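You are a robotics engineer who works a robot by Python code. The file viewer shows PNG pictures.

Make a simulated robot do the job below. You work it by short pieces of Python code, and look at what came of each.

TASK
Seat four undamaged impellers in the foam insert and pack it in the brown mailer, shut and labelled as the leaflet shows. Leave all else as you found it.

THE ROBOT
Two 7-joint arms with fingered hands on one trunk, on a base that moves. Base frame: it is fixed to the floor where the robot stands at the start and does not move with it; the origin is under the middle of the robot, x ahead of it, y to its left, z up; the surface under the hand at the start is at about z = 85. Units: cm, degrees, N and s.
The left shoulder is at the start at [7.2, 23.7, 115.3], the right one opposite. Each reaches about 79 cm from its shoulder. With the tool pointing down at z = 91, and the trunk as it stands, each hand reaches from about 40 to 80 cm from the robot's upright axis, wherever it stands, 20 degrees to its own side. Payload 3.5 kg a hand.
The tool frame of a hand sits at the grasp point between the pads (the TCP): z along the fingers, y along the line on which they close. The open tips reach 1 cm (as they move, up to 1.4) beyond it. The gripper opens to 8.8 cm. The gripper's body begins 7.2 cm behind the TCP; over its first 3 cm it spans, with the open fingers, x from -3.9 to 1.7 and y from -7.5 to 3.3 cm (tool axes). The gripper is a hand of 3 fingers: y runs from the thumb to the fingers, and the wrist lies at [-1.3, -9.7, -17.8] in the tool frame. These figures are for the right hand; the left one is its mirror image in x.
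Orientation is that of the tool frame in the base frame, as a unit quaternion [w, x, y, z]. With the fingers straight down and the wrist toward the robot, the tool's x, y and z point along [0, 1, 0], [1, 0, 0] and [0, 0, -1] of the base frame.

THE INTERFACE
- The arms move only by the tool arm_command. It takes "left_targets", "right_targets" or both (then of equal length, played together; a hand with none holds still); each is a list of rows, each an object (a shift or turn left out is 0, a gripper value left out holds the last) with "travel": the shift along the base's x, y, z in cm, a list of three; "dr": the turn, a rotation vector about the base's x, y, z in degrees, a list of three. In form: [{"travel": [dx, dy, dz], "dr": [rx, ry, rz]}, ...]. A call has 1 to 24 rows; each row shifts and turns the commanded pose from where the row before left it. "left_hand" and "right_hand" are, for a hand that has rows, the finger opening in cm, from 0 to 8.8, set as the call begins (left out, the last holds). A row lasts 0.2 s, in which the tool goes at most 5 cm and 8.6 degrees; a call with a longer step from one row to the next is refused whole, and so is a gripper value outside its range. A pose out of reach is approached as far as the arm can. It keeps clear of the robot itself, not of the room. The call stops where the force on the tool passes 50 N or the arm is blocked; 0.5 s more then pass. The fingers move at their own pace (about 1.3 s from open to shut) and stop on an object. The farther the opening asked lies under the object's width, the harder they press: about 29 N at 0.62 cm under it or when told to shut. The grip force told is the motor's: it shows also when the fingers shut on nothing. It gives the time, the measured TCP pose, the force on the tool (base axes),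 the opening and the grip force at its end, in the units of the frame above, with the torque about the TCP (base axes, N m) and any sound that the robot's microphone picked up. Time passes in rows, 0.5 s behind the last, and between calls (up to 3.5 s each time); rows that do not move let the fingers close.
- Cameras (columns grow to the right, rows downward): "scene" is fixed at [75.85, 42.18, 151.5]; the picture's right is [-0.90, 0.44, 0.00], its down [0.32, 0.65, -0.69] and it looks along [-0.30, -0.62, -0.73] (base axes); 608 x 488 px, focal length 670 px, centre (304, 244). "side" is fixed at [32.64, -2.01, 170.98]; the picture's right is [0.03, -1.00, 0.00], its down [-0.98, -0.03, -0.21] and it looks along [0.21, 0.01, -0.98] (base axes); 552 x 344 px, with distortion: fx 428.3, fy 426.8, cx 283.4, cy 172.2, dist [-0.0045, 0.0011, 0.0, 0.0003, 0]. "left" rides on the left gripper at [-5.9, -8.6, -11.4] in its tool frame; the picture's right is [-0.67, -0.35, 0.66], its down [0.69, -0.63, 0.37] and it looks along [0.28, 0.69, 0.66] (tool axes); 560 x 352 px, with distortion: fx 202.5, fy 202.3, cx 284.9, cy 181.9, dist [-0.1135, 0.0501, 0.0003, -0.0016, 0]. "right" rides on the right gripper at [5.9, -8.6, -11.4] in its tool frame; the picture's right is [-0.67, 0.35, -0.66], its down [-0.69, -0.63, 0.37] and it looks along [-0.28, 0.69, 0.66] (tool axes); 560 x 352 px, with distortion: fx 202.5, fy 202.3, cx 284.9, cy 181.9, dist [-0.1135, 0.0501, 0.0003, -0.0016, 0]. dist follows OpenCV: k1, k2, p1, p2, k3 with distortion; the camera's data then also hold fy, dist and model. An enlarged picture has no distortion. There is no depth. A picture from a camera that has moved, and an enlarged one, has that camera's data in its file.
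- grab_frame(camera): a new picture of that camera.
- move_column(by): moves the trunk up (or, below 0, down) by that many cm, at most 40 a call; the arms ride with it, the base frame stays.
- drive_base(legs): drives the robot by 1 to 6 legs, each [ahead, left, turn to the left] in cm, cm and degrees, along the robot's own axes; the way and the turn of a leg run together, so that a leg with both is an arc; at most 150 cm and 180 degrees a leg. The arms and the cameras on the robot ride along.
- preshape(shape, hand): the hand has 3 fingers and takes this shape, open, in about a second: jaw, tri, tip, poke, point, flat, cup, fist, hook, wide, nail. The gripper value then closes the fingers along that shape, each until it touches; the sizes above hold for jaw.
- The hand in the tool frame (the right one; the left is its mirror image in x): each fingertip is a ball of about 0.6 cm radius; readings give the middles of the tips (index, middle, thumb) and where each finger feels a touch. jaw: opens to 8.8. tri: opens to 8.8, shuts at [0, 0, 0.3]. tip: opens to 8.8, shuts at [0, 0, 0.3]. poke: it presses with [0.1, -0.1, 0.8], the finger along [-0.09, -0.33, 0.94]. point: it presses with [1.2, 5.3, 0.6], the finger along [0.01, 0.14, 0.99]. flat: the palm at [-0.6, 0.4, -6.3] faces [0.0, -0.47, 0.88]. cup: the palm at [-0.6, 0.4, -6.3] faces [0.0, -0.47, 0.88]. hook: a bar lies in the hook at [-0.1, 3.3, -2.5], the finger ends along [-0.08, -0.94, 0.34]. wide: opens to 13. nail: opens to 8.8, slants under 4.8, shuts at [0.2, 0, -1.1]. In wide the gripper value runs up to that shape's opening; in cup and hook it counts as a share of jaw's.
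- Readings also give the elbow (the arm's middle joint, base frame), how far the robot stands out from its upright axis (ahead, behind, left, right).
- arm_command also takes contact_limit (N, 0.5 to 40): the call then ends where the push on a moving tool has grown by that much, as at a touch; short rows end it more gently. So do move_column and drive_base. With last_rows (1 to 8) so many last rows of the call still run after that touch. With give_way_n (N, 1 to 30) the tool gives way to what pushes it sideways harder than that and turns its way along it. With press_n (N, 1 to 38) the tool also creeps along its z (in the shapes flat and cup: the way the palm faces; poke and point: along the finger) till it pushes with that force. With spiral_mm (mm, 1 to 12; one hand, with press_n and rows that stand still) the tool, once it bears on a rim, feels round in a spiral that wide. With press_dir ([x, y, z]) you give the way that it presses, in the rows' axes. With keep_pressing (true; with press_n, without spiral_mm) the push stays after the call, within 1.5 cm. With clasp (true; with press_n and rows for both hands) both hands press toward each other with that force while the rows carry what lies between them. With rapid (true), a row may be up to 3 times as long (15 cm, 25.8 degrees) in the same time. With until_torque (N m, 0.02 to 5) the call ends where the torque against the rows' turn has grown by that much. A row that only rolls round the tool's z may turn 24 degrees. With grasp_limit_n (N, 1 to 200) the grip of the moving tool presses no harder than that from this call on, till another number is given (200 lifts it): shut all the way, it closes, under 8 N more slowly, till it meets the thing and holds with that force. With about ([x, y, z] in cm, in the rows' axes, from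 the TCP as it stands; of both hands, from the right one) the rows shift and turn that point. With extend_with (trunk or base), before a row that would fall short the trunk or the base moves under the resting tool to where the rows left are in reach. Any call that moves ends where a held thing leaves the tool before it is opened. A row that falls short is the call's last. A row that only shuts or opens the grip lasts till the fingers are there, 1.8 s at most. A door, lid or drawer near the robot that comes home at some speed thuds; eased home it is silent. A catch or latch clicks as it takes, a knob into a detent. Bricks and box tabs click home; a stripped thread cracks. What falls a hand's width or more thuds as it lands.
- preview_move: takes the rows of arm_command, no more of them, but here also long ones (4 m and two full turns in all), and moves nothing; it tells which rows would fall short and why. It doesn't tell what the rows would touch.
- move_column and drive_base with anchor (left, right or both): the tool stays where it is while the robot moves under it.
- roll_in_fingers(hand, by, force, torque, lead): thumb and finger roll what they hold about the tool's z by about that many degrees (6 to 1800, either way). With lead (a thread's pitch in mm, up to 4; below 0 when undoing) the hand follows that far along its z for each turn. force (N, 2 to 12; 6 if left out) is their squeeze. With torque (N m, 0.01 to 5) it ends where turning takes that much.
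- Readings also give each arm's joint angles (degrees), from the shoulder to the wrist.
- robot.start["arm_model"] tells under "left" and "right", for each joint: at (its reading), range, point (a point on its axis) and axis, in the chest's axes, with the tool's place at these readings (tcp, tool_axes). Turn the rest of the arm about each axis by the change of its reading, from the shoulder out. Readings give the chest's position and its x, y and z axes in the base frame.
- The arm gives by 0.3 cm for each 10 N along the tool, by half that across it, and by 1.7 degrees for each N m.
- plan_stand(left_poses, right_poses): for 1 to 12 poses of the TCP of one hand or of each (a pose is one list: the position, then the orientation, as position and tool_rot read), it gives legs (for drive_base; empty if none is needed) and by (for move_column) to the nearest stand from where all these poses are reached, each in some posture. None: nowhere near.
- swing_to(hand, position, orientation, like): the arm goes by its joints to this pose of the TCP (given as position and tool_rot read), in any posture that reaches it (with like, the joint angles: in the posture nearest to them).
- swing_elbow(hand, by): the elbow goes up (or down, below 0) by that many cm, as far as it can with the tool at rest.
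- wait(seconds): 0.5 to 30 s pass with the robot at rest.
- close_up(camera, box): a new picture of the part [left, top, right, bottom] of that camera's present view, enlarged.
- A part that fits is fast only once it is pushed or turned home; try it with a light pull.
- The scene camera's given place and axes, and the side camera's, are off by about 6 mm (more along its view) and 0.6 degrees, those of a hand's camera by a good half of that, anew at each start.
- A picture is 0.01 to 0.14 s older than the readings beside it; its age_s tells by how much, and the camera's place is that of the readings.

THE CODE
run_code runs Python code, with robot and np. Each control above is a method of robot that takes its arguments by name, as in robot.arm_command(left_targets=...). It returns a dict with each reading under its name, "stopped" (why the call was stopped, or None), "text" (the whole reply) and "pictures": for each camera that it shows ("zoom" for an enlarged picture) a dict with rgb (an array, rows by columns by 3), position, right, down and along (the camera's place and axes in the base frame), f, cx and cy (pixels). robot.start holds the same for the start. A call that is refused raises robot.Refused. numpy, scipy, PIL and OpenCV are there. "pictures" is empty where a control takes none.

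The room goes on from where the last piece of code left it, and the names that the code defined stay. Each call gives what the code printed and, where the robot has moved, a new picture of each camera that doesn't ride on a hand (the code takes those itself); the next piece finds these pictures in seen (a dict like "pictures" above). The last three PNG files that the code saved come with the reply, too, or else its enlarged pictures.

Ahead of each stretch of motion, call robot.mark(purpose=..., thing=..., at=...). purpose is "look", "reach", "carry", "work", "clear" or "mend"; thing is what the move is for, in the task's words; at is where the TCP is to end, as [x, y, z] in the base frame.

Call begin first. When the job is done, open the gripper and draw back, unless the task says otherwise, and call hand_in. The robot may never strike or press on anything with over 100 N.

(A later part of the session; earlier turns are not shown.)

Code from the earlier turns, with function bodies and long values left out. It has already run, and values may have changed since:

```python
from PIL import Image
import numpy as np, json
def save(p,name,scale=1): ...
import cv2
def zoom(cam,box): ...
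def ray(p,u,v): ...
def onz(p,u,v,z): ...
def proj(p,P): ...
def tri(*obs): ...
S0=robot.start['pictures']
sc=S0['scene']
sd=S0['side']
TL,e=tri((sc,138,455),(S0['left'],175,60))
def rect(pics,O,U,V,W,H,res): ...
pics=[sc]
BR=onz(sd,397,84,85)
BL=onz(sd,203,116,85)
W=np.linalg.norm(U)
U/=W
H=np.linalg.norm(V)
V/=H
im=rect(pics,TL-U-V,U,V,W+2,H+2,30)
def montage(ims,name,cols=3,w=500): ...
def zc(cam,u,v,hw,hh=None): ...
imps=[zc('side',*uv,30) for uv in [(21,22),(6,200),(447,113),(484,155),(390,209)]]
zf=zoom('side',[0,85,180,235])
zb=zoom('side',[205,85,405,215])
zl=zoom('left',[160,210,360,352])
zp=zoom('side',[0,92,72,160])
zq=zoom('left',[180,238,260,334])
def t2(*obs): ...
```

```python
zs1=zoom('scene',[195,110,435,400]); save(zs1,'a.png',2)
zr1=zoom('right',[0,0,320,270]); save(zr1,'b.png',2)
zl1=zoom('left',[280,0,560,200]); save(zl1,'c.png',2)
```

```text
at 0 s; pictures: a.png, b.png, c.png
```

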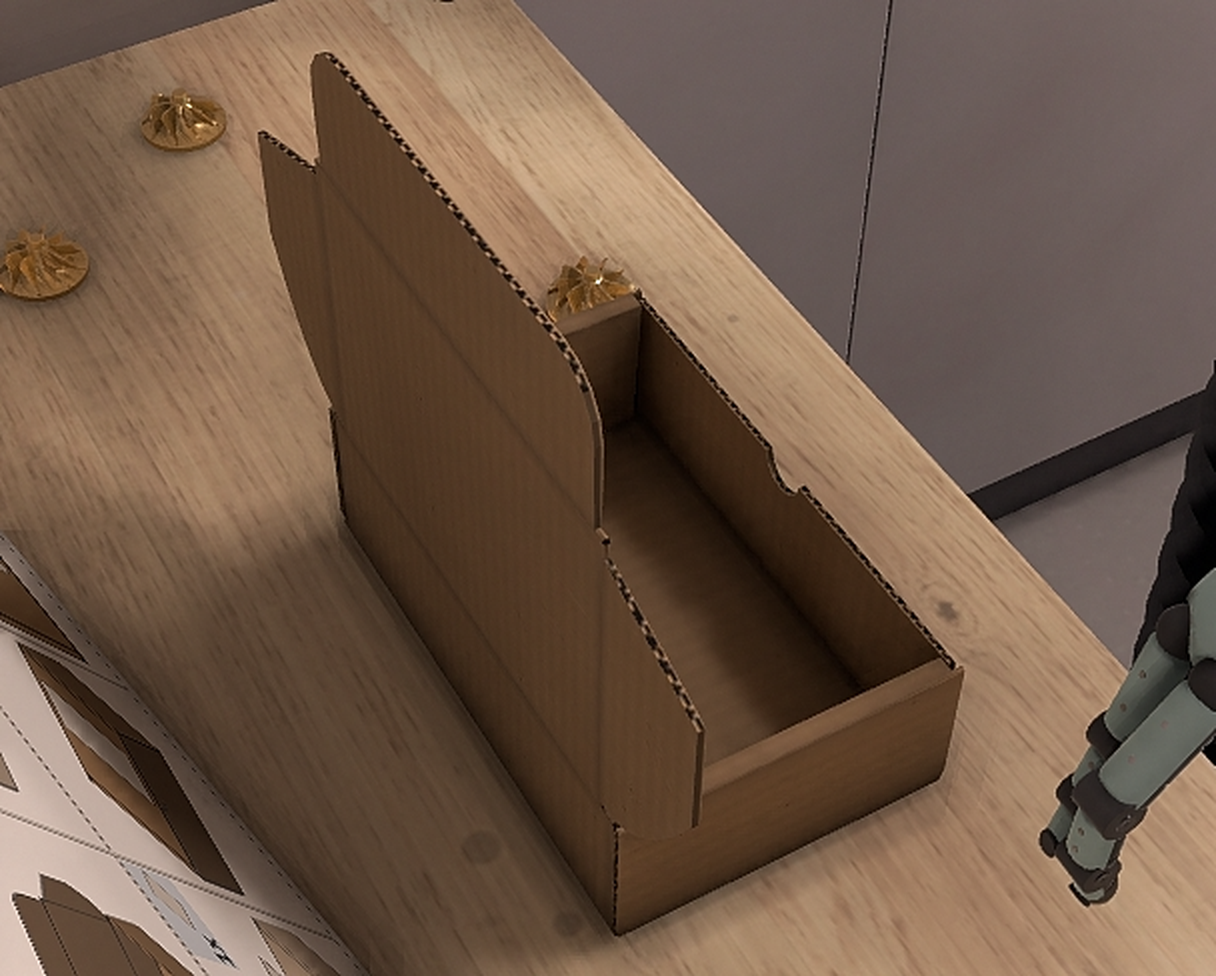

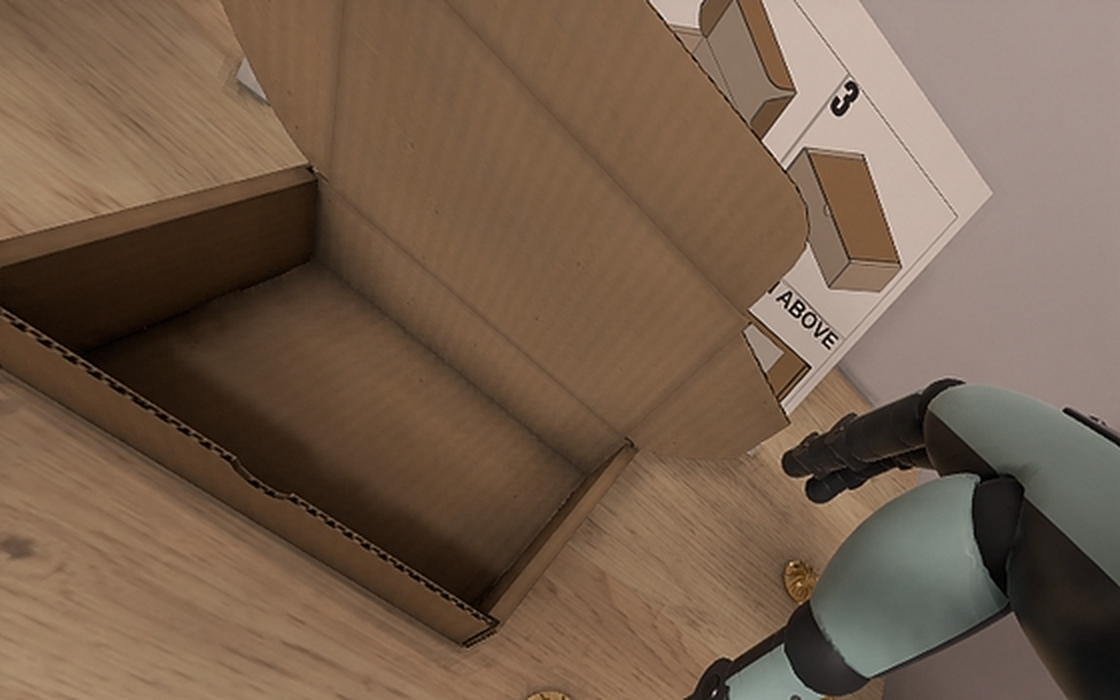

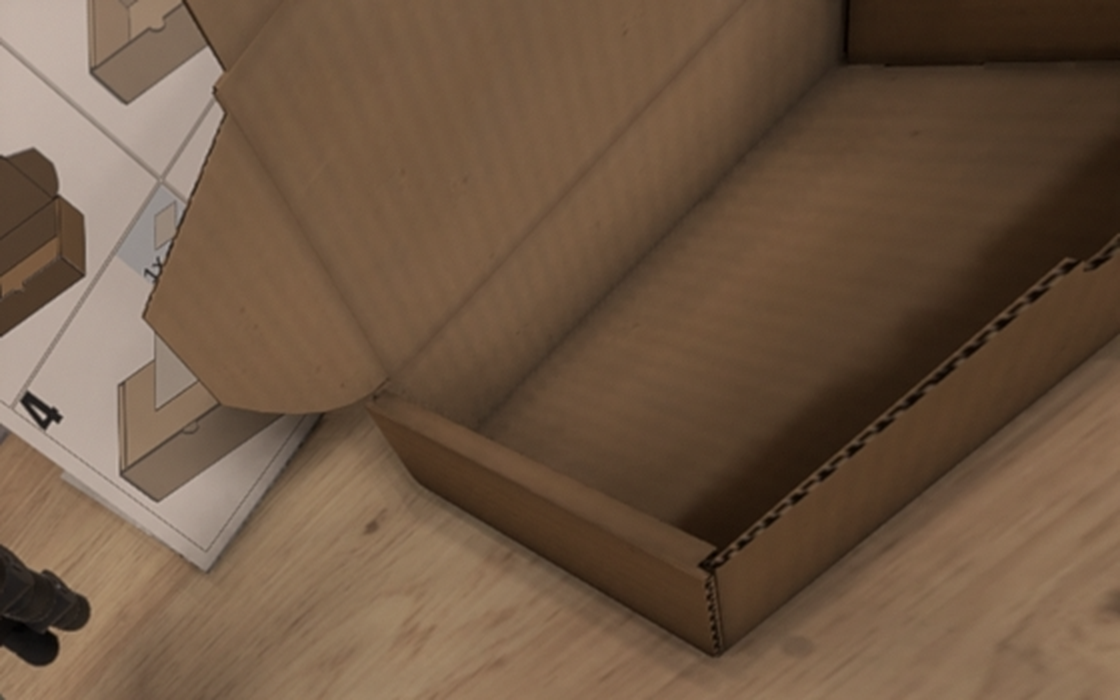

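```python
pts={
'FL top':[(zb,253,624),(zs1,962,668),(zl1,706,570)],
'FL bot':[(zb,264,649),(zs1,941,779),(zl1,717,656)],
'BL top':[(zb,247,266),(zs1,617,826),(zl1,367,404),(zr1,306,165)],
'BL bot':[(zs1,617,935),(zl1,412,479)],
'FR top':[(zb,864,603),(zs1,638,290),(zr1,497,624)],
'FR bot':[(zb,843,633),(zr1,465,646)],
'BR top':[(zb,845,250),(zs1,331,409),(zr1,636,447)],
'in BL floor':[(zb,285,315),(zr1,312,261)],
'in BR floor':[(zb,795,298),(zl1,845,65)],
'L wing tip':[(zb,91,174),(zs1,701,730),(zl1,146,317)],
'R wing tip':[(zb,1028,146),(zs1,261,133),(zr1,789,421)],
'L wing root top':[(zb,249,148),(zs1,608,557),(zl1,226,112)],
'R wing root top':[(zb,879,128),(zs1,315,171),(zr1,744,330)],
'L lid corner':[(zb,249,137),(zs1,607,539),(zl1,216,90)],
'L wing low':[(zb,109,220),(zs1,697,824),(zl1,219,404)],
'R wing low':[(zb,998,195),(zr1,747,455)],
'flap TL':[(zb,285,70),(zs1,571,352)],
'flap TR':[(zb,850,52),(zs1,328,55)],
}
for k,v in pts.items(): print(k,*t2(*v), ' | pairs', [t2(v[0],w)[0] for w in v[1:]])
print(robot.start['arm_model'])
```

```text
FL top [43.72  5.08 91.04] [0.32, 0.62, 0.32]  | pairs [array([43.61,  5.16, 90.73]), array([43.89,  4.81, 91.1 ])]
FL bot [43.66  5.14 84.53] [0.3, 0.59, 0.3]  | pairs [array([43.58,  5.24, 84.3 ]), array([43.83,  4.89, 84.59])]
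BL top [57.06  5.89 91.26] [0.28, 0.5, 0.27, 0.1]  | pairs [array([56.93,  5.86, 90.76]), array([57.03,  5.72, 91.53]), array([56.91,  5.58, 91.59])]
BL bot [57.09  6.39 85.56] [0.45, 0.45]  | pairs [array([57.09,  6.39, 85.56])]
FR top [ 44.97 -16.73  90.71] [0.34, 0.63, 0.32]  | pairs [array([ 44.91, -16.54,  90.77]), array([ 45.51, -17.14,  89.36])]
FR bot [ 45.07 -17.21  84.24] [0.07, 0.07]  | pairs [array([ 45.07, -17.21,  84.24])]
BR top [ 58.31 -16.02  90.8 ] [0.29, 0.67, 0.45]  | pairs [array([ 58.17, -16.12,  90.31]), array([ 58.07, -16.14,  91.78])]
in BL floor [56.8   4.67 85.19] [0.14, 0.14]  | pairs [array([56.8 ,  4.67, 85.19])]
in BR floor [ 58.02 -15.41  85.24] [0.15, 0.15]  | pairs [array([ 58.02, -15.41,  85.24])]
L wing tip [ 56.78  10.14 101.63] [0.39, 0.57, 0.34]  | pairs [array([ 56.71,  10.1 , 101.01]), array([ 56.73,   9.87, 101.97])]
R wing tip [ 58.49 -20.12 101.46] [0.24, 0.85, 0.63]  | pairs [array([ 58.41, -20.18, 100.84]), array([ 58.32, -20.24, 102.24])]
L wing root top [ 57.02   4.91 103.66] [0.38, 0.63, 0.39]  | pairs [array([ 56.99,   4.84, 102.99]), array([ 57.03,   4.64, 103.99])]
R wing root top [ 58.27 -14.93 103.42] [0.24, 0.79, 0.58]  | pairs [array([ 58.18, -14.99, 102.84]), array([ 58.11, -15.12, 104.11])]
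L lid corner [ 57.06   4.84 104.32] [0.38, 0.62, 0.34]  | pairs [array([ 57.04,   4.8 , 103.77]), array([ 57.15,   4.57, 104.57])]
L wing low [56.75 10.22 97.09] [0.4, 0.54, 0.32]  | pairs [array([56.65, 10.16, 96.47]), array([56.71,  9.97, 97.41])]
R wing low [ 57.93 -20.33  98.57] [0.26, 0.26]  | pairs [array([ 57.93, -20.33,  98.57])]
flap TL [ 57.13   3.15 109.58] [0.2, 0.2]  | pairs [array([ 57.13,   3.15, 109.58])]
flap TR [ 58.06 -12.94 109.02] [0.53, 0.53]  | pairs [array([ 58.06, -12.94, 109.02])]
{'left': {'at': [68.12, 66.64, -42.86, 134.36, 97.96, -117.0, 114.43], 'range': [[-66.0, 170.0], [-23.0, 147.0], [-147.0, 147.0], [2.0, 144.0], [-164.0, 164.0], [-164.0, 164.0], [-172.0, 172.0]], 'point': [[3.64, 17.31, 0.08], [5.49, 23.68, 1.28], [10.94, 30.88, 1.24], [25.82, 46.06, 2.1], [29.64, 37.75, 5.01], [31.89, 19.04, 9.77], [35.8, 19.04, 5.9]], 'axis': [[0.0009, -0.9554, -0.2954], [0.37, -0.2742, 0.8877], [-0.6033, -0.7975, 0.0051], [0.2662, -0.2074, -0.9413], [-0.1156, 0.9627, -0.2448], [-0.9104, 0.3571, -0.2088], [-0.7108, -0.0003, 0.7034]], 'slides': [False, False, False, False, False, False, False], 'tcp': [44.05, 17.78, -6.43], 'tool_axes': [[-0.0009, 1.0, -0.0005], [0.9895, 0.001, 0.1444], [0.1444, -0.0004, -0.9895]]}, 'right': {'at': [84.15, 77.49, -54.2, 129.71, -141.57, 102.69, -139.39], 'range': [[-66.0, 170.0], [-23.0, 147.0], [-147.0, 147.0], [2.0, 144.0], [-164.0, 164.0], [-164.0, 164.0], [-172.0, 172.0]], 'point': [[3.64, -17.29, 0.09], [5.62, -23.5, 1.8], [10.06, -31.13, 3.7], [22.63, -47.4, 9.2], [27.59, -39.59, 11.73], [32.83, -21.1, 14.67], [36.74, -21.1, 10.8]], 'axis': [[-0.0009, -0.9553, 0.2956], [-0.099, -0.2941, -0.9507], [0.4922, -0.8447, 0.21], [-0.4256, -0.0231, 0.9046], [0.2696, 0.9511, 0.1511], [-0.0414, 0.6572, -0.7526], [0.7107, 0.0002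, -0.7035]], 'slides': [False, False, False, False, False, False, False], 'tcp': [44.98, -19.83, -1.53], 'tool_axes': [[-0.0004, 1.0, -0.0002], [0.9896, 0.0005, 0.1442], [0.1442, -0.0001, -0.9896]]}}
at 0 s; pictures: none, as the robot has not moved
```

```python
zC1=zc('scene',147,188,22); zC2=zc('side',447,113,20); zA=zc('side',20,21,20)
save(zC1,'a.png',2); save(zC2,'b.png',2); save(zA,'c.png',2)
for z in (87.6,88.0):
    c=[onz(zq,u/2,v/2,z) for u,v in [(552,52),(295,360),(308,682),(603,343)]]
    print(np.array(c),[round(np.linalg.norm(c[i]-c[(i+1)%4]),2) for i in range(4)])
    c=[onz(zq,u/2,v/2,z+.2) for u,v in [(484,207),(362,355),(372,507),(506,352)]]
    print(np.array(c),[round(np.linalg.norm(c[i]-c[(i+1)%4]),2) for i in range(4)])
print(t2((zp,578,75),(zq,552,52)), t2((zp,560,589),(zq,612,343)))
print([onz(zp,u/2,v/2,85) for u,v in [(629,111),(612,614)]])
```

```text
[[64.45 46.24 87.6 ]
 [62.88 63.4  87.6 ]
 [52.14 62.17 87.6 ]
 [54.08 45.67 87.6 ]] [np.float64(17.23), np.float64(10.81), np.float64(16.62), np.float64(10.39)]
[[61.28 50.58 87.8 ]
 [60.42 58.37 87.8 ]
 [55.29 57.89 87.8 ]
 [56.13 50.06 87.8 ]] [np.float64(7.84), np.float64(5.15), np.float64(7.88), np.float64(5.18)]
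[[64.01 45.71 88.  ]
 [62.46 62.6  88.  ]
 [51.89 61.39 88.  ]
 [53.79 45.14 88.  ]] [np.float64(16.96), np.float64(10.65), np.float64(16.36), np.float64(10.23)]
[[60.89 49.97 88.2 ]
 [60.03 57.64 88.2 ]
 [54.99 57.18 88.2 ]
 [55.82 49.46 88.2 ]] [np.float64(7.72), np.float64(5.07), np.float64(7.76), np.float64(5.1)]
(array([64.68, 46.2 , 87.5 ]), [0.2, 0.2]) (array([53.74, 44.72, 87.95]), [0.15, 0.15])
[array([65.01, 46.3 , 85.  ]), array([54.12, 45.16, 85.  ])]
at 0 s; pictures: a.png, b.png, c.png
```

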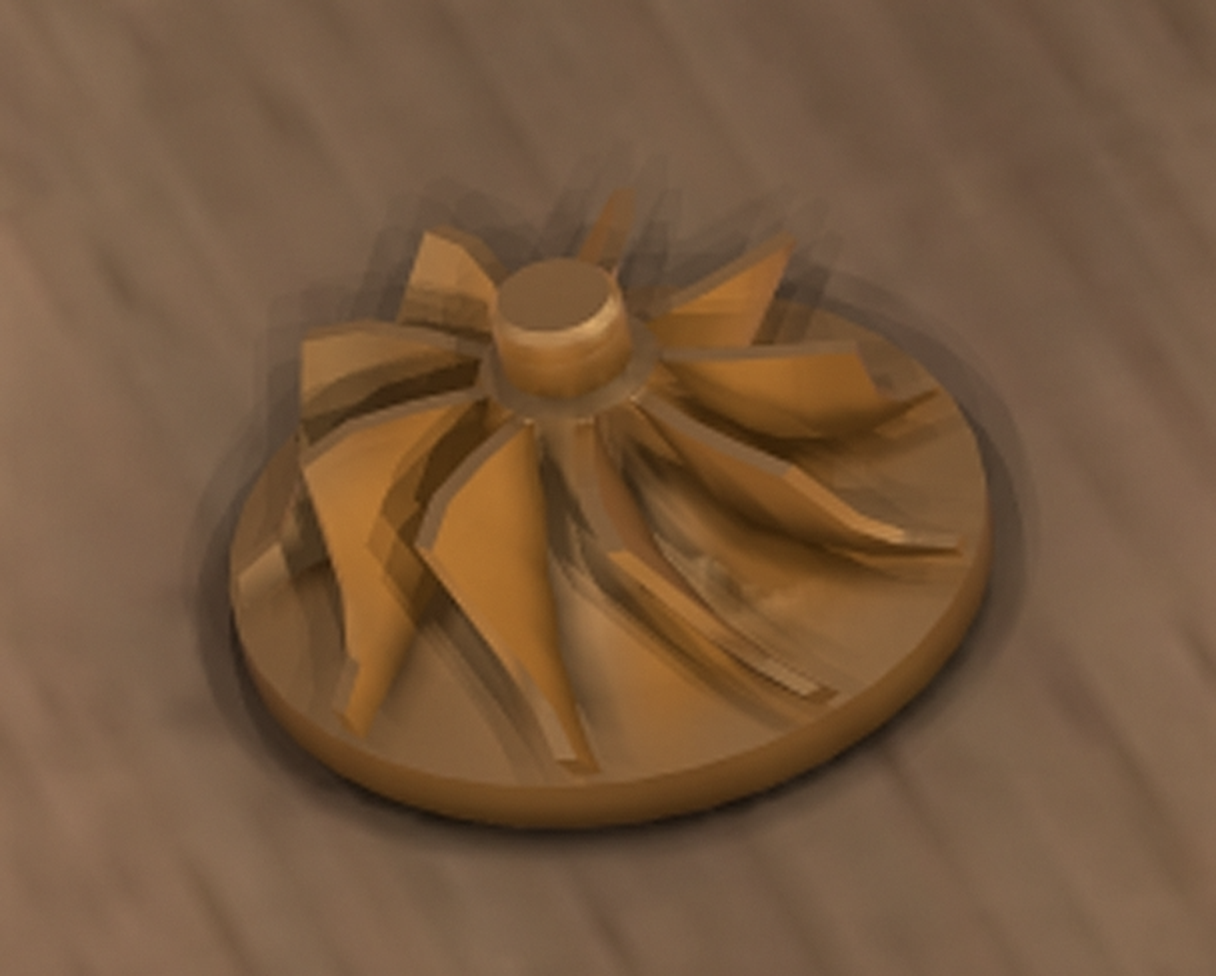

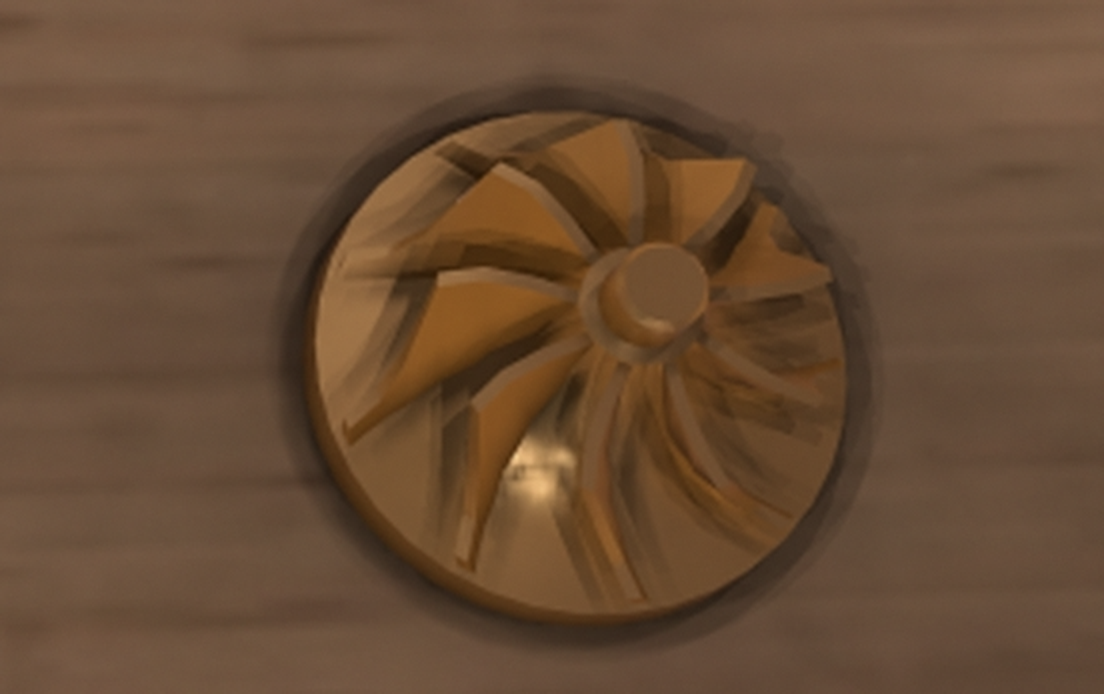

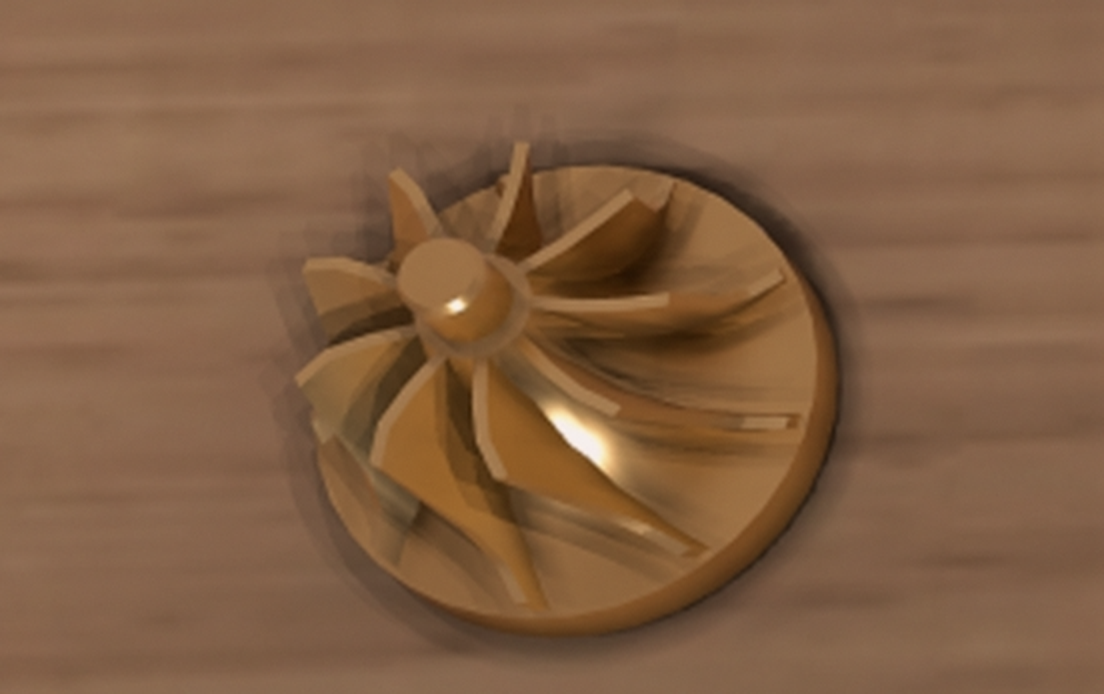

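```python
def fitcirc(P):
    P=np.array(P)[:,:2];A=np.c_[2*P,np.ones(len(P))];s=np.linalg.lstsq(A,(P**2).sum(1),rcond=None)[0]
    r=np.sqrt(s[2]+s[0]**2+s[1]**2);return s[:2],round(r,3),np.round(np.linalg.norm(P-s[:2],axis=1)-r,2)
def O(p,uvs,z,s=2): return [onz(p,u/s,v/s,z) for u,v in uvs]
def hgt(p,u,v,xy):
    o,d=ray(p,u/2,v/2); t=((np.array(xy)-o[:2])@d[:2])/(d[:2]@d[:2]); return o+d*t
rim=[(231,575),(260,668),(360,751),(530,786),(700,762),(860,683),(960,575),(986,480),(940,375),(830,310),(280,455)]
c,r,e=fitcirc(O(zC1,rim,85.35));print('rim',c,r,e)
print('hub top',hgt(zC1,556,295,c),'hub base',hgt(zC1,567,362,c))
print('rim bottom',[hgt(zC1,560,828,onz(zC1,550/2,786/2,85.35)[:2])])
tips=[(425,232),(622,190),(790,238),(855,342),(790,467),(615,553),(418,548),(303,465),(303,340)]
zt=hgt(zC1,567,362,c)[2]
print(fitcirc(O(zC1,tips,zt)))
print(fitcirc(O(zC1,[(496,300),(556,258),(618,290),(550,332)],hgt(zC1,556,295,c)[2])))
rim2=[(316,330),(350,460),(470,573),(620,613),(760,560),(845,390),(560,111),(420,155),(340,240)]
c2,r,e=fitcirc(O(zC2,rim2,85.35));print('rim',c2,r,e, hgt(zC2,663,284,c2),hgt(zC2,641,303,c2))
print('hub tri',t2((zC1,556,295),(zC2,663,284)))
rim3=[(600,166),(720,200),(800,290),(816,380),(770,500),(660,588),(530,618),(400,575),(325,475)]
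c3,r,e=fitcirc(O(zA,rim3,85.35));print('A rim',c3,r,e, hgt(zA,443,277,c3),hgt(zA,468,303,c3))
pk=[(234,230),(270,155),(360,119),(425,150),(447,205),(410,285),(325,320),(255,290)]
for z in (87.7,88.0):
    print('pocket',fitcirc(O(zp,pk,z)))
cp=fitcirc(O(zp,pk,88))[0]
print(hgt(zp,362,232,cp), hgt(zp,368,236,cp))
print(fitcirc(O(zp,[(306,240),(330,193),(375,180),(417,222),(395,272),(350,286)],87.1)))
print(fitcirc(O(zp,[(254,243),(290,170),(380,133),(275,295),(335,322)],87.1)))
```

```text
rim [ 64.53 -34.06] 1.98 [-0.    0.01  0.03  0.02 -0.01 -0.04 -0.02  0.01  0.03  0.01 -0.04]
hub top [ 64.52 -34.06  87.  ] hub base [ 64.54 -34.06  86.54]
rim bottom [array([ 65.39, -32.25,  85.05])]
(array([ 64.56, -33.96]), np.float64(1.476), array([ 0.01, -0.  , -0.01,  0.01, -0.01,  0.  ,  0.  , -0.01,  0.  ]))
(array([ 64.52, -34.06]), np.float64(0.307), array([ 0.01, -0.01,  0.01, -0.01]))
rim [ 64.84 -35.88] 2.015 [ 0.02 -0.01 -0.03  0.02  0.01 -0.01  0.   -0.02  0.01] [ 64.84 -35.87  86.98] [ 64.85 -35.87  86.56]
hub tri (array([ 64.71, -35.87,  86.  ]), [0.57, 0.57])
A rim [83.63 57.74] 2.001 [ 0.02 -0.01 -0.02 -0.    0.01  0.    0.01 -0.01 -0.  ] [83.63 57.74 86.98] [83.62 57.75 86.64]
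pocket (array([61.52, 50.3 ]), np.float64(2.133), array([ 0.  , -0.03,  0.02, -0.  ,  0.01, -0.02,  0.01,  0.02]))
pocket (array([61.42, 50.11]), np.float64(2.125), array([ 0.  , -0.03,  0.02, -0.  ,  0.01, -0.02,  0.01,  0.02]))
[61.42 50.11 87.24] [61.41 50.12 87.01]
(array([61.45, 50.2 ]), np.float64(1.136), array([-0.01,  0.  ,  0.01, -0.01,  0.01,  0.  ]))
(array([61.54, 50.32]), np.float64(2.036), array([ 0.04, -0.07,  0.03,  0.02, -0.03]))
at 0 s; pictures: none, as the robot has not moved
```

```python
SZ={'side':(552,344),'scene':(608,488),'left':(560,352),'right':(560,352)}
def tiles(cam,n=3,region=None):
    W,H=SZ[cam]; out=[]
    l0,t0,r0,b0=region or (0,0,W,H)
    w=W/n;h=H/n
    nx=int(np.ceil((r0-l0-w)/(w*0.85)))+1; ny=int(np.ceil((b0-t0-h)/(h*0.85)))+1
    for y in np.linspace(t0,b0-h,max(ny,1)):
        for x in np.linspace(l0,r0-w,max(nx,1)):
            p=zoom(cam,[x,y,x+w,y+h]); p['cam']=cam; out.append(p)
    return out
T0={c:tiles(c,4 if c in('side','scene') else 3) for c in SZ}
print({c:len(v) for c,v in T0.items()})
def topview(pics,x0,x1,y0,y1,z=85,res=12):
    # picture up = +x, picture right = -y
    return rect2(pics,np.array([x1,y1,z],float),np.array([0,-1.,0]),np.array([-1.,0,0]),y1-y0,x1-x0,res)
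def rect2(pics,O_,U,V,W,H,res):
    us,vs=np.meshgrid(np.arange(int(W*res))/res,np.arange(int(H*res))/res)
    P=O_+us[...,None]*U+vs[...,None]*V
    out=np.zeros(P.shape,np.uint8)
    for p in pics:
        uv=proj(p,P.reshape(-1,3)).reshape(P.shape[0],P.shape[1],2).astype(np.float32)
        rgb=np.array(p['rgb']).astype(np.uint8)
        m=(uv[...,0]>1)&(uv[...,0]<rgb.shape[1]-2)&(uv[...,1]>1)&(uv[...,1]<rgb.shape[0]-2)&((P-p['position'])@p['along']>1)
        if not m.any(): continue
        uv[~m]=0
        im=cv2.remap(rgb,uv[...,0],uv[...,1],cv2.INTER_LINEAR)
        out[m]=im[m]
    return out
TV={c:topview(T0[c],30,100,-60,80,res=10) for c in SZ}
save(np.vstack([TV['side'],TV['scene']]),'a.png'); save(np.vstack([TV['left'],TV['right']]),'b.png')
save(np.zeros((8,8,3)),'c.png')
```

```text
{'side': 25, 'scene': 25, 'left': 16, 'right': 16}
at 0 s; pictures: a.png, b.png, c.png
```

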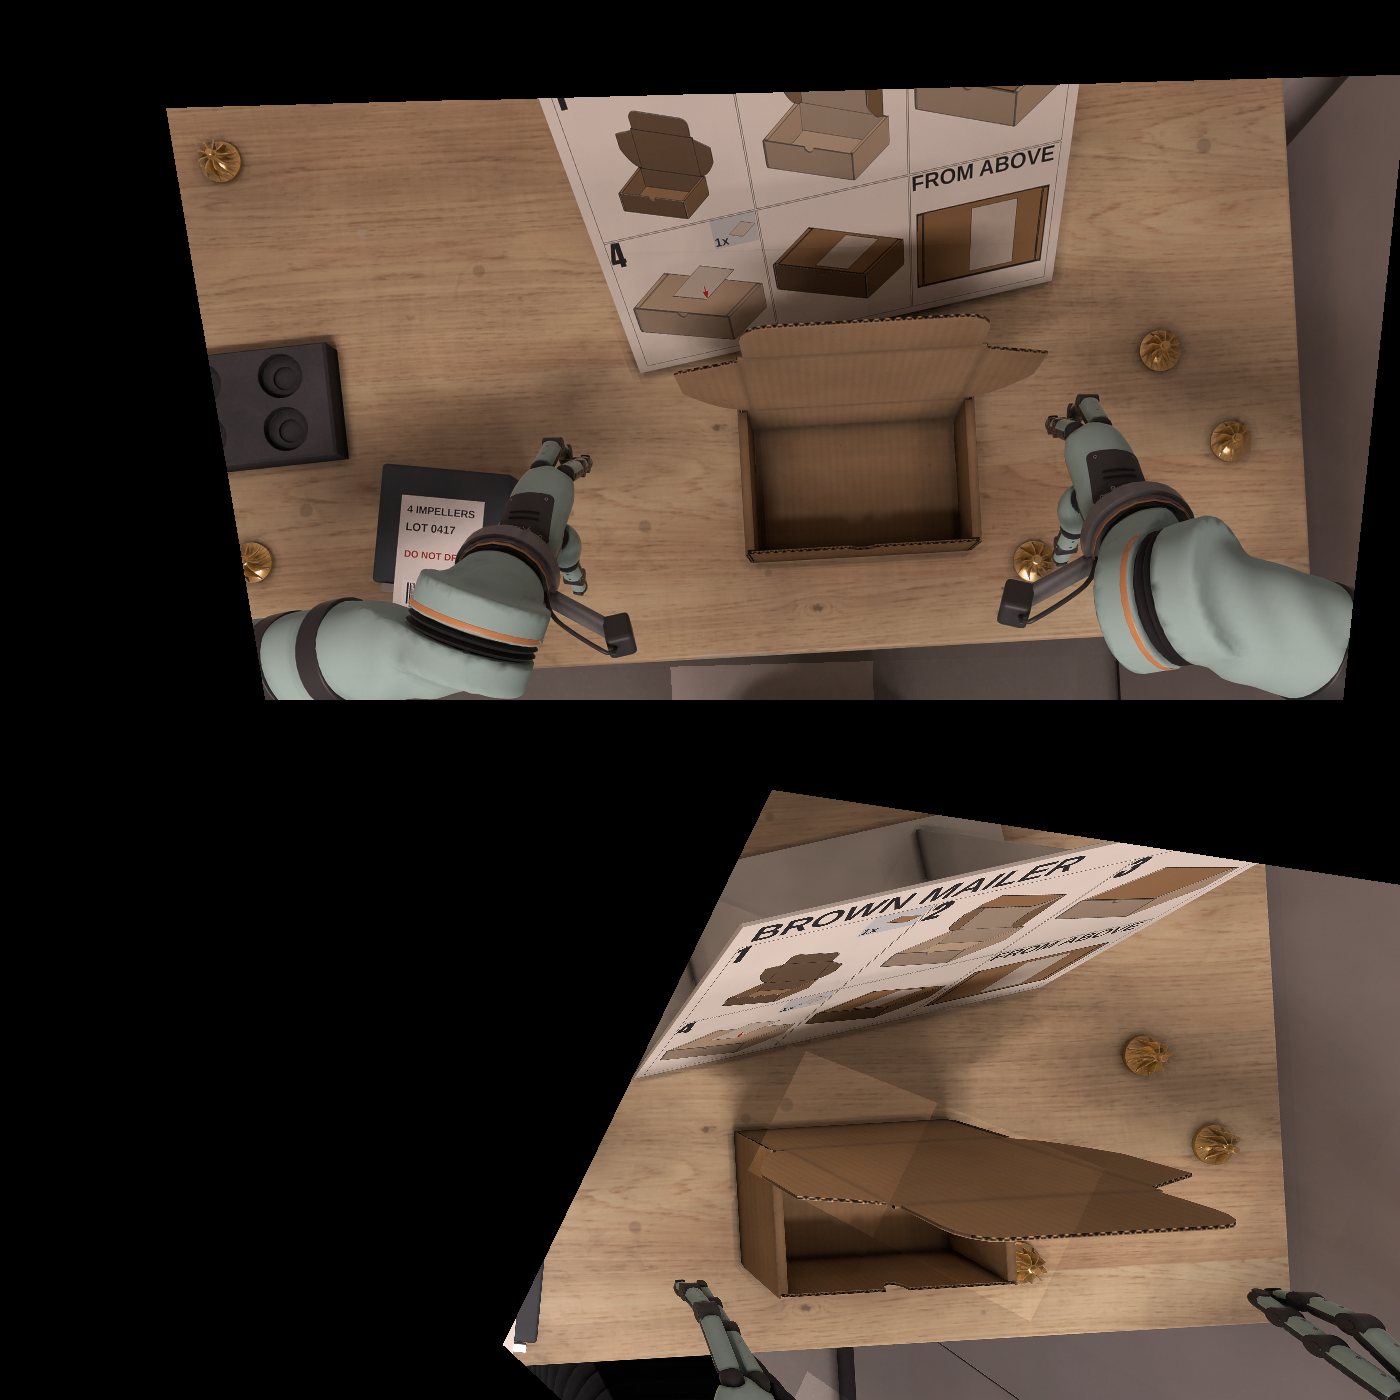

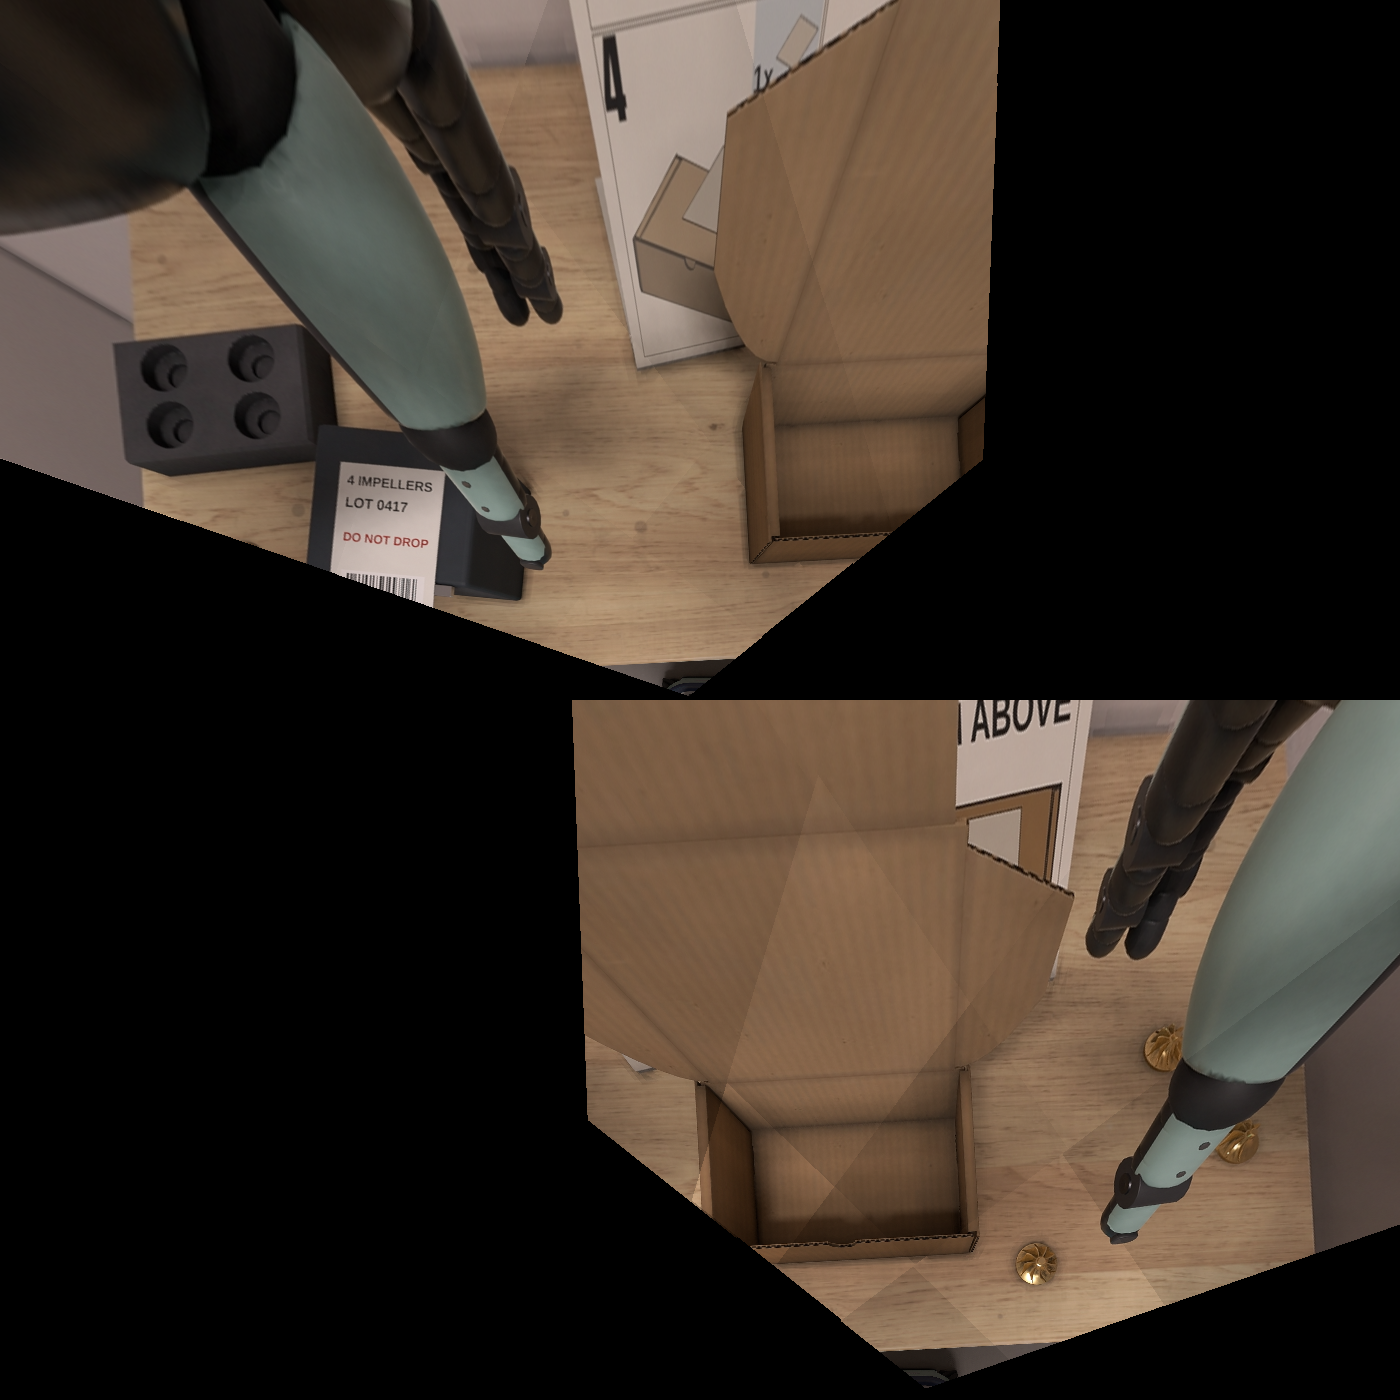

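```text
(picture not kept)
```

```python
from scipy.spatial.transform import Rotation as Rot
from scipy.optimize import least_squares
CAL={c:np.zeros(6) for c in SZ}   # t (cm, cam frame), rot (deg, cam frame)
ZT=85.0
def cor(p,cal=None,cam=None):
    cam=cam or p['cam']; c=(cal or CAL)[cam]
    R=np.stack([p['right'],p['down'],p['along']],1).astype(float)
    U_,_,Vt=np.linalg.svd(R);R=U_@Vt
    R2=R@Rot.from_rotvec(np.radians(c[3:])).as_matrix()
    q=dict(p); q['position']=np.array(p['position'])+R@c[:3]; q['right'],q['down'],q['along']=R2.T
    return q
def hp(im):
    g=np.log(im.astype(np.float32).mean(2)+10)
    return cv2.GaussianBlur(g,(0,0),1.0)-cv2.GaussianBlur(g,(0,0),6)
def woodmask(im):
    f=im.astype(float)+1
    return (f[...,0]>90)&(f[...,2]/f[...,0]<0.74)&(f[...,2]/f[...,0]>0.45)&(f[...,1]/f[...,0]<0.88)
def match(picsA,picsB,reg,res=16,half=1.8,srch=2.2,thr=0.6,step=2.5,z=None):
    z=z or ZT
    x0,x1,y0,y1=reg
    cA=[cor(p) for p in picsA]; cB=[cor(p) for p in picsB]
    A=topview(cA,x0,x1,y0,y1,z,res);B=topview(cB,x0,x1,y0,y1,z,res)
    a,b=hp(A),hp(B);mA,mB=woodmask(A),woodmask(B)
    h=int(half*res);s=int(srch*res);out=[]
    for v in range(h+s,A.shape[0]-h-s,int(step*res)):
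        for u in range(h+s,A.shape[1]-h-s,int(step*res)):
            if mA[v-h-6:v+h+6,u-h-6:u+h+6].mean()<0.99 or mB[v-h:v+h,u-h:u+h].mean()<0.9: continue
            t=a[v-h:v+h,u-h:u+h]
            if np.abs(t).max()>0.22: continue
            r=cv2.matchTemplate(b[v-h-s:v+h+s,u-h-s:u+h+s],t,cv2.TM_CCOEFF_NORMED)
            j,i=np.unravel_index(r.argmax(),r.shape)
            if r[j,i]<thr or not(0<i<2*s and 0<j<2*s): continue
            di=0.5*(r[j,i-1]-r[j,i+1])/(r[j,i-1]-2*r[j,i]+r[j,i+1]);dj=0.5*(r[j-1,i]-r[j+1,i])/(r[j-1,i]-2*r[j,i]+r[j+1,i])
            PA=np.array([x1-v/res,y1-u/res,z]);PB=np.array([x1-(v+j+dj-s)/res,y1-(u+i+di-s)/res,z])
            # keep as camera-frame rays
            out.append((mkobs(picsA[0],PA),mkobs(picsB[0],PB),PA,PB-PA,r[j,i]))
    return out
def mkobs(p,P):
    q=cor(p);d=P-q['position'];Z=d@q['along']
    return (p['cam'],np.array(p['position'],float),nomR(p),np.array([d@q['right']/Z,d@q['down']/Z,1.]))
def nomR(p):
    R=np.stack([p['right'],p['down'],p['along']],1).astype(float);U_,_,Vt=np.linalg.svd(R);return U_@Vt
def pxobs(p,u,v,cam=None):
    o,d=ray(p,u,v);d=np.linalg.solve(np.stack([p['right'],p['down'],p['along']],1),d)
    return (cam or p['cam'],np.array(p['position'],float),nomR(p),d/d[2])
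M=[]
for a_,b_ in [('side','scene'),('side','left'),('side','right'),('scene','left'),('scene','right')]:
    m=match(T0[a_],T0[b_],(30,95,-55,70)); print(a_,b_,len(m)); M+=m
    for k in m[::max(1,len(m)//8)]: print('  ',k[2][:2],k[3][:2],round(float(k[4]),2))
```

```text
side scene 69
   [ 78.56 -43.94] [-0.52  1.93] 0.96
   [ 73.56 -43.94] [-0.46  1.93] 0.96
   [ 68.56 -23.94] [-0.36  1.58] 0.93
   [ 66.06 -43.94] [-0.33  1.92] 0.95
   [ 58.56 -38.94] [-0.22  1.82] 0.91
   [51.06 18.56] [-0.13  0.71] 0.65
   [48.56 16.06] [-0.1   0.98] 0.97
   [46.06  8.56] [-0.07  1.08] 0.97
   [38.56 -8.94] [0.01 1.31] 0.75
side left 76
   [86.06 28.56] [ 0.51 -0.82] 0.71
   [63.56 21.06] [0.17 0.43] 0.95
   [61.06 26.06] [0.14 0.53] 0.95
   [58.56 16.06] [0.09 0.39] 0.9
   [53.56 11.06] [0.02 0.31] 0.93
   [51.06 11.06] [-0.    0.34] 0.97
   [46.06 18.56] [-0.08  0.47] 0.96
   [43.56  8.56] [-0.13  0.33] 0.98
   [38.56 11.06] [-0.2   0.36] 0.97
side right 39
   [ 88.56 -31.44] [-0.06  0.95] 0.66
   [ 71.06 -36.44] [ 0.01 -0.38] 0.91
   [ 68.56 -31.44] [-0.01 -0.38] 0.96
   [61.06 -3.94] [-1.75 -2.03] 0.66
   [ 58.56 -21.44] [-0.12 -0.25] 0.97
   [53.56 -6.44] [ 0.02 -1.54] 0.61
   [ 51.06 -21.44] [-0.19 -0.28] 0.92
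   [ 48.56 -21.44] [-0.22 -0.27] 0.92
   [ 41.06 -11.44] [-0.31 -0.09] 0.96
   [ 38.56 -11.44] [-0.32 -0.13] 0.98
scene left 35
   [61.06 11.06] [ 0.37 -0.71] 0.77
   [56.06 13.56] [ 0.24 -0.69] 0.94
   [51.06 18.56] [ 0.12 -0.54] 0.96
   [51.06  8.56] [ 0.1  -0.74] 0.9
   [48.56 11.06] [ 0.05 -0.71] 0.96
   [46.06 16.06] [-0.01 -0.58] 0.95
   [43.56 21.06] [-0.05 -0.47] 0.91
   [41.06 21.06] [-0.1  -0.45] 0.9
   [38.56 21.06] [-0.18 -0.44] 0.92
scene right 38
   [ 71.06 -28.94] [ 0.42 -2.08] 0.9
   [ 68.56 -26.44] [ 0.37 -1.98] 0.96
   [ 66.06 -21.44] [ 0.3  -1.85] 0.93
   [ 63.56 -18.94] [ 0.24 -1.75] 0.92
   [ 63.56 -28.94] [ 0.23 -2.07] 0.92
   [ 61.06 -26.44] [ 0.16 -1.99] 0.92
   [ 58.56 -26.44] [ 0.12 -1.98] 0.93
   [ 43.56 -31.44] [-0.3  -2.07] 0.89
   [ 38.56 -11.44] [-0.36 -1.43] 0.93
   [ 38.56 -21.44] [-0.4  -1.78] 0.73
at 0 s; pictures: none, as the robot has not moved
```

```python
for p,c in [(zb,'side'),(zf,'side'),(zp,'side'),(zC2,'side'),(zA,'side'),(zs1,'scene'),(zC1,'scene'),(zl1,'left'),(zl,'left'),(zq,'left'),(zr1,'right')]: p['cam']=c
for c in SZ: S0[c]['cam']=c
PL=[(m[0],m[1]) for m in M if m[4]>0.85]
P3=[[pxobs(p,u/2,v/2) for p,u,v in pts[k]] for k in ['FL top','FL bot','BL top','FR top','BR top','L wing tip','R wing tip','L wing root top','R wing root top','L lid corner','L wing low']]
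P3+=[[pxobs(zf,385/2,391/2),pxobs(zl,446/2,375/2)],[pxobs(zf,568/2,411/2),pxobs(zl,603/2,266/2)],[pxobs(zp,578/2,75/2),pxobs(zq,552/2,52/2)],[pxobs(zC1,278,295/2),pxobs(zC2,663/2,142)]]
KN=[]  # (obs, point, sigma)
def oray(ob,cal,Rc):
    cam,pos,R,d=ob
    v=R@(Rc[cam]@d);return pos+R@cal[cam][:3],v/np.linalg.norm(v)
def solve(verbose=True):
    global CAL,ZT
    cams=list(SZ)
    def res(x,full=False):
        cal={c:x[6*i:6*i+6] for i,c in enumerate(cams)};zt=x[-1]
        Rc={c:Rot.from_rotvec(np.radians(cal[c][3:])).as_matrix() for c in cams}
        r=[];r1=[];r2=[];r3=[]
        for c in cams:
            s=(0.4,0.4,0.7,0.4,0.4,0.4) if c in('side','scene') else (0.22,0.22,0.35,0.22,0.22,0.22)
            r+=list(cal[c]/np.array(s))
        r.append((zt-85)/ZSIG)
        for a,b in PL:
            o,d=oray(a,cal,Rc);A=o+d*(zt-o[2])/d[2];o,d=oray(b,cal,Rc);B=o+d*(zt-o[2])/d[2]
            r1+=list((A-B)[:2]/0.05)
        for obs in P3:
            A=np.zeros((3,3));b=np.zeros(3);Rr=[]
            for ob in obs:
                o,d=oray(ob,cal,Rc);Mm=np.eye(3)-np.outer(d,d);A+=Mm;b+=Mm@o;Rr.append((o,Mm))
            X=np.linalg.solve(A,b)
            for o,Mm in Rr: r2+=list(Mm@(X-o)/0.07)
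        for ob,X,s in KN:
            o,d=oray(ob,cal,Rc);r3+=list((np.eye(3)-np.outer(d,d))@(X-o)/s)
        if full: return r,r1,r2,r3
        return np.array(r+r1+r2+r3)
    x0=np.r_[np.concatenate([CAL[c] for c in cams]),ZT]
    s=least_squares(res,x0,loss='soft_l1',f_scale=2)
    CAL={c:s.x[6*i:6*i+6] for i,c in enumerate(cams)};ZT=s.x[-1]
    if verbose:
        for c in cams: print(c,CAL[c])
        print('ZT',ZT,[round(float(np.sqrt(np.mean(np.square(k)))),2) if len(k) else None for k in res(s.x,True)])
ZSIG=0.3
solve()
def T2(*obs): return tri(*[(cor(p),u/2,v/2) for p,u,v in obs])
for k,v in pts.items(): print(k,*T2(*v))
def Rq(q): return Rot.from_quat([q[1],q[2],q[3],q[0]])
def tipsW(st,h): return np.array(st[h+'_position'])+Rq(st[h+'_tool_rot']).apply(np.array(st[h+'_fingertips']))
def overlay(p,P,s=2,r=0.6,col=(0,255,0)):
    im=cv2.resize(np.array(p['rgb']).astype(np.uint8),None,fx=s,fy=s,interpolation=cv2.INTER_CUBIC);q=cor(p)
    for X in np.atleast_2d(P):
        u,v=proj(q,X)[0]*s;Z=(X-q['position'])@q['along']
        if Z>0 and abs(u)<5000 and abs(v)<5000:
            cv2.circle(im,(int(u),int(v)),max(1,int(r*q['f']/Z*s)),col,1,cv2.LINE_AA);cv2.circle(im,(int(u),int(v)),1,col,-1)
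    return im
def ZC(cam,P,hw,hh=None,ref=None):
    ref=ref or robot.grab_frame(camera=cam)['pictures'][cam]; ref['cam']=cam
    u,v=proj(cor(ref),P)[0];p=zc(cam,u,v,hw,hh);p['cam']=cam;return p
st=robot.start;ims=[]
for h in('left','right'):
    tw=tipsW(st,h)
    for cam in('scene','side',h):
        ims.append(overlay(ZC(cam,tw.mean(0),{'scene':70,'side':60}.get(cam,90)),tw))
montage(ims,'a.png',3,600)
```

```text
side [-0.22 -0.15 -0.39 -0.25  0.01  0.07]
scene [-0.16 -0.76 -0.59  0.14 -0.12  0.14]
left [ 0.26 -0.06  0.05 -0.15 -0.05  0.07]
right [-0.29 -0.09  0.05  0.09 -0.06  0.08]
ZT 85.14712734711924 [0.65, 0.35, 0.5, None]
FL top [43.52  5.01 91.78] [0.05, 0.09, 0.06]
FL bot [43.48  5.06 85.34] [0.02, 0.06, 0.07]
BL top [56.78  5.75 91.66] [0.07, 0.15, 0.08, 0.02]
BL bot [56.96  5.95 85.74] [0.03, 0.03]
FR top [ 44.81 -16.53  91.89] [0.04, 0.03, 0.03]
FR bot [ 44.41 -16.59  87.07] [0.04, 0.04]
BR top [ 58.03 -15.95  91.6 ] [0.15, 0.08, 0.13]
in BL floor [56.58  4.84 85.37] [0.08, 0.08]
in BR floor [ 57.78 -15.27  85.22] [0.15, 0.15]
L wing tip [ 56.56   9.93 101.9 ] [0.02, 0.01, 0.02]
R wing tip [ 58.28 -20.05 102.03] [0.05, 0.06, 0.05]
L wing root top [ 56.84   4.71 103.91] [0.02, 0.01, 0.02]
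R wing root top [ 58.04 -14.92 103.97] [0.03, 0.03, 0.03]
L lid corner [ 56.89   4.64 104.57] [0.1, 0.07, 0.08]
L wing low [56.51 10.01 97.4 ] [0.03, 0.02, 0.03]
R wing low [ 57.77 -20.1   98.56] [0.14, 0.14]
flap TL [ 56.99   3.05 110.55] [0.18, 0.18]
flap TR [ 57.92 -12.9  110.06] [0.09, 0.09]
at 0 s; pictures: a.png
```

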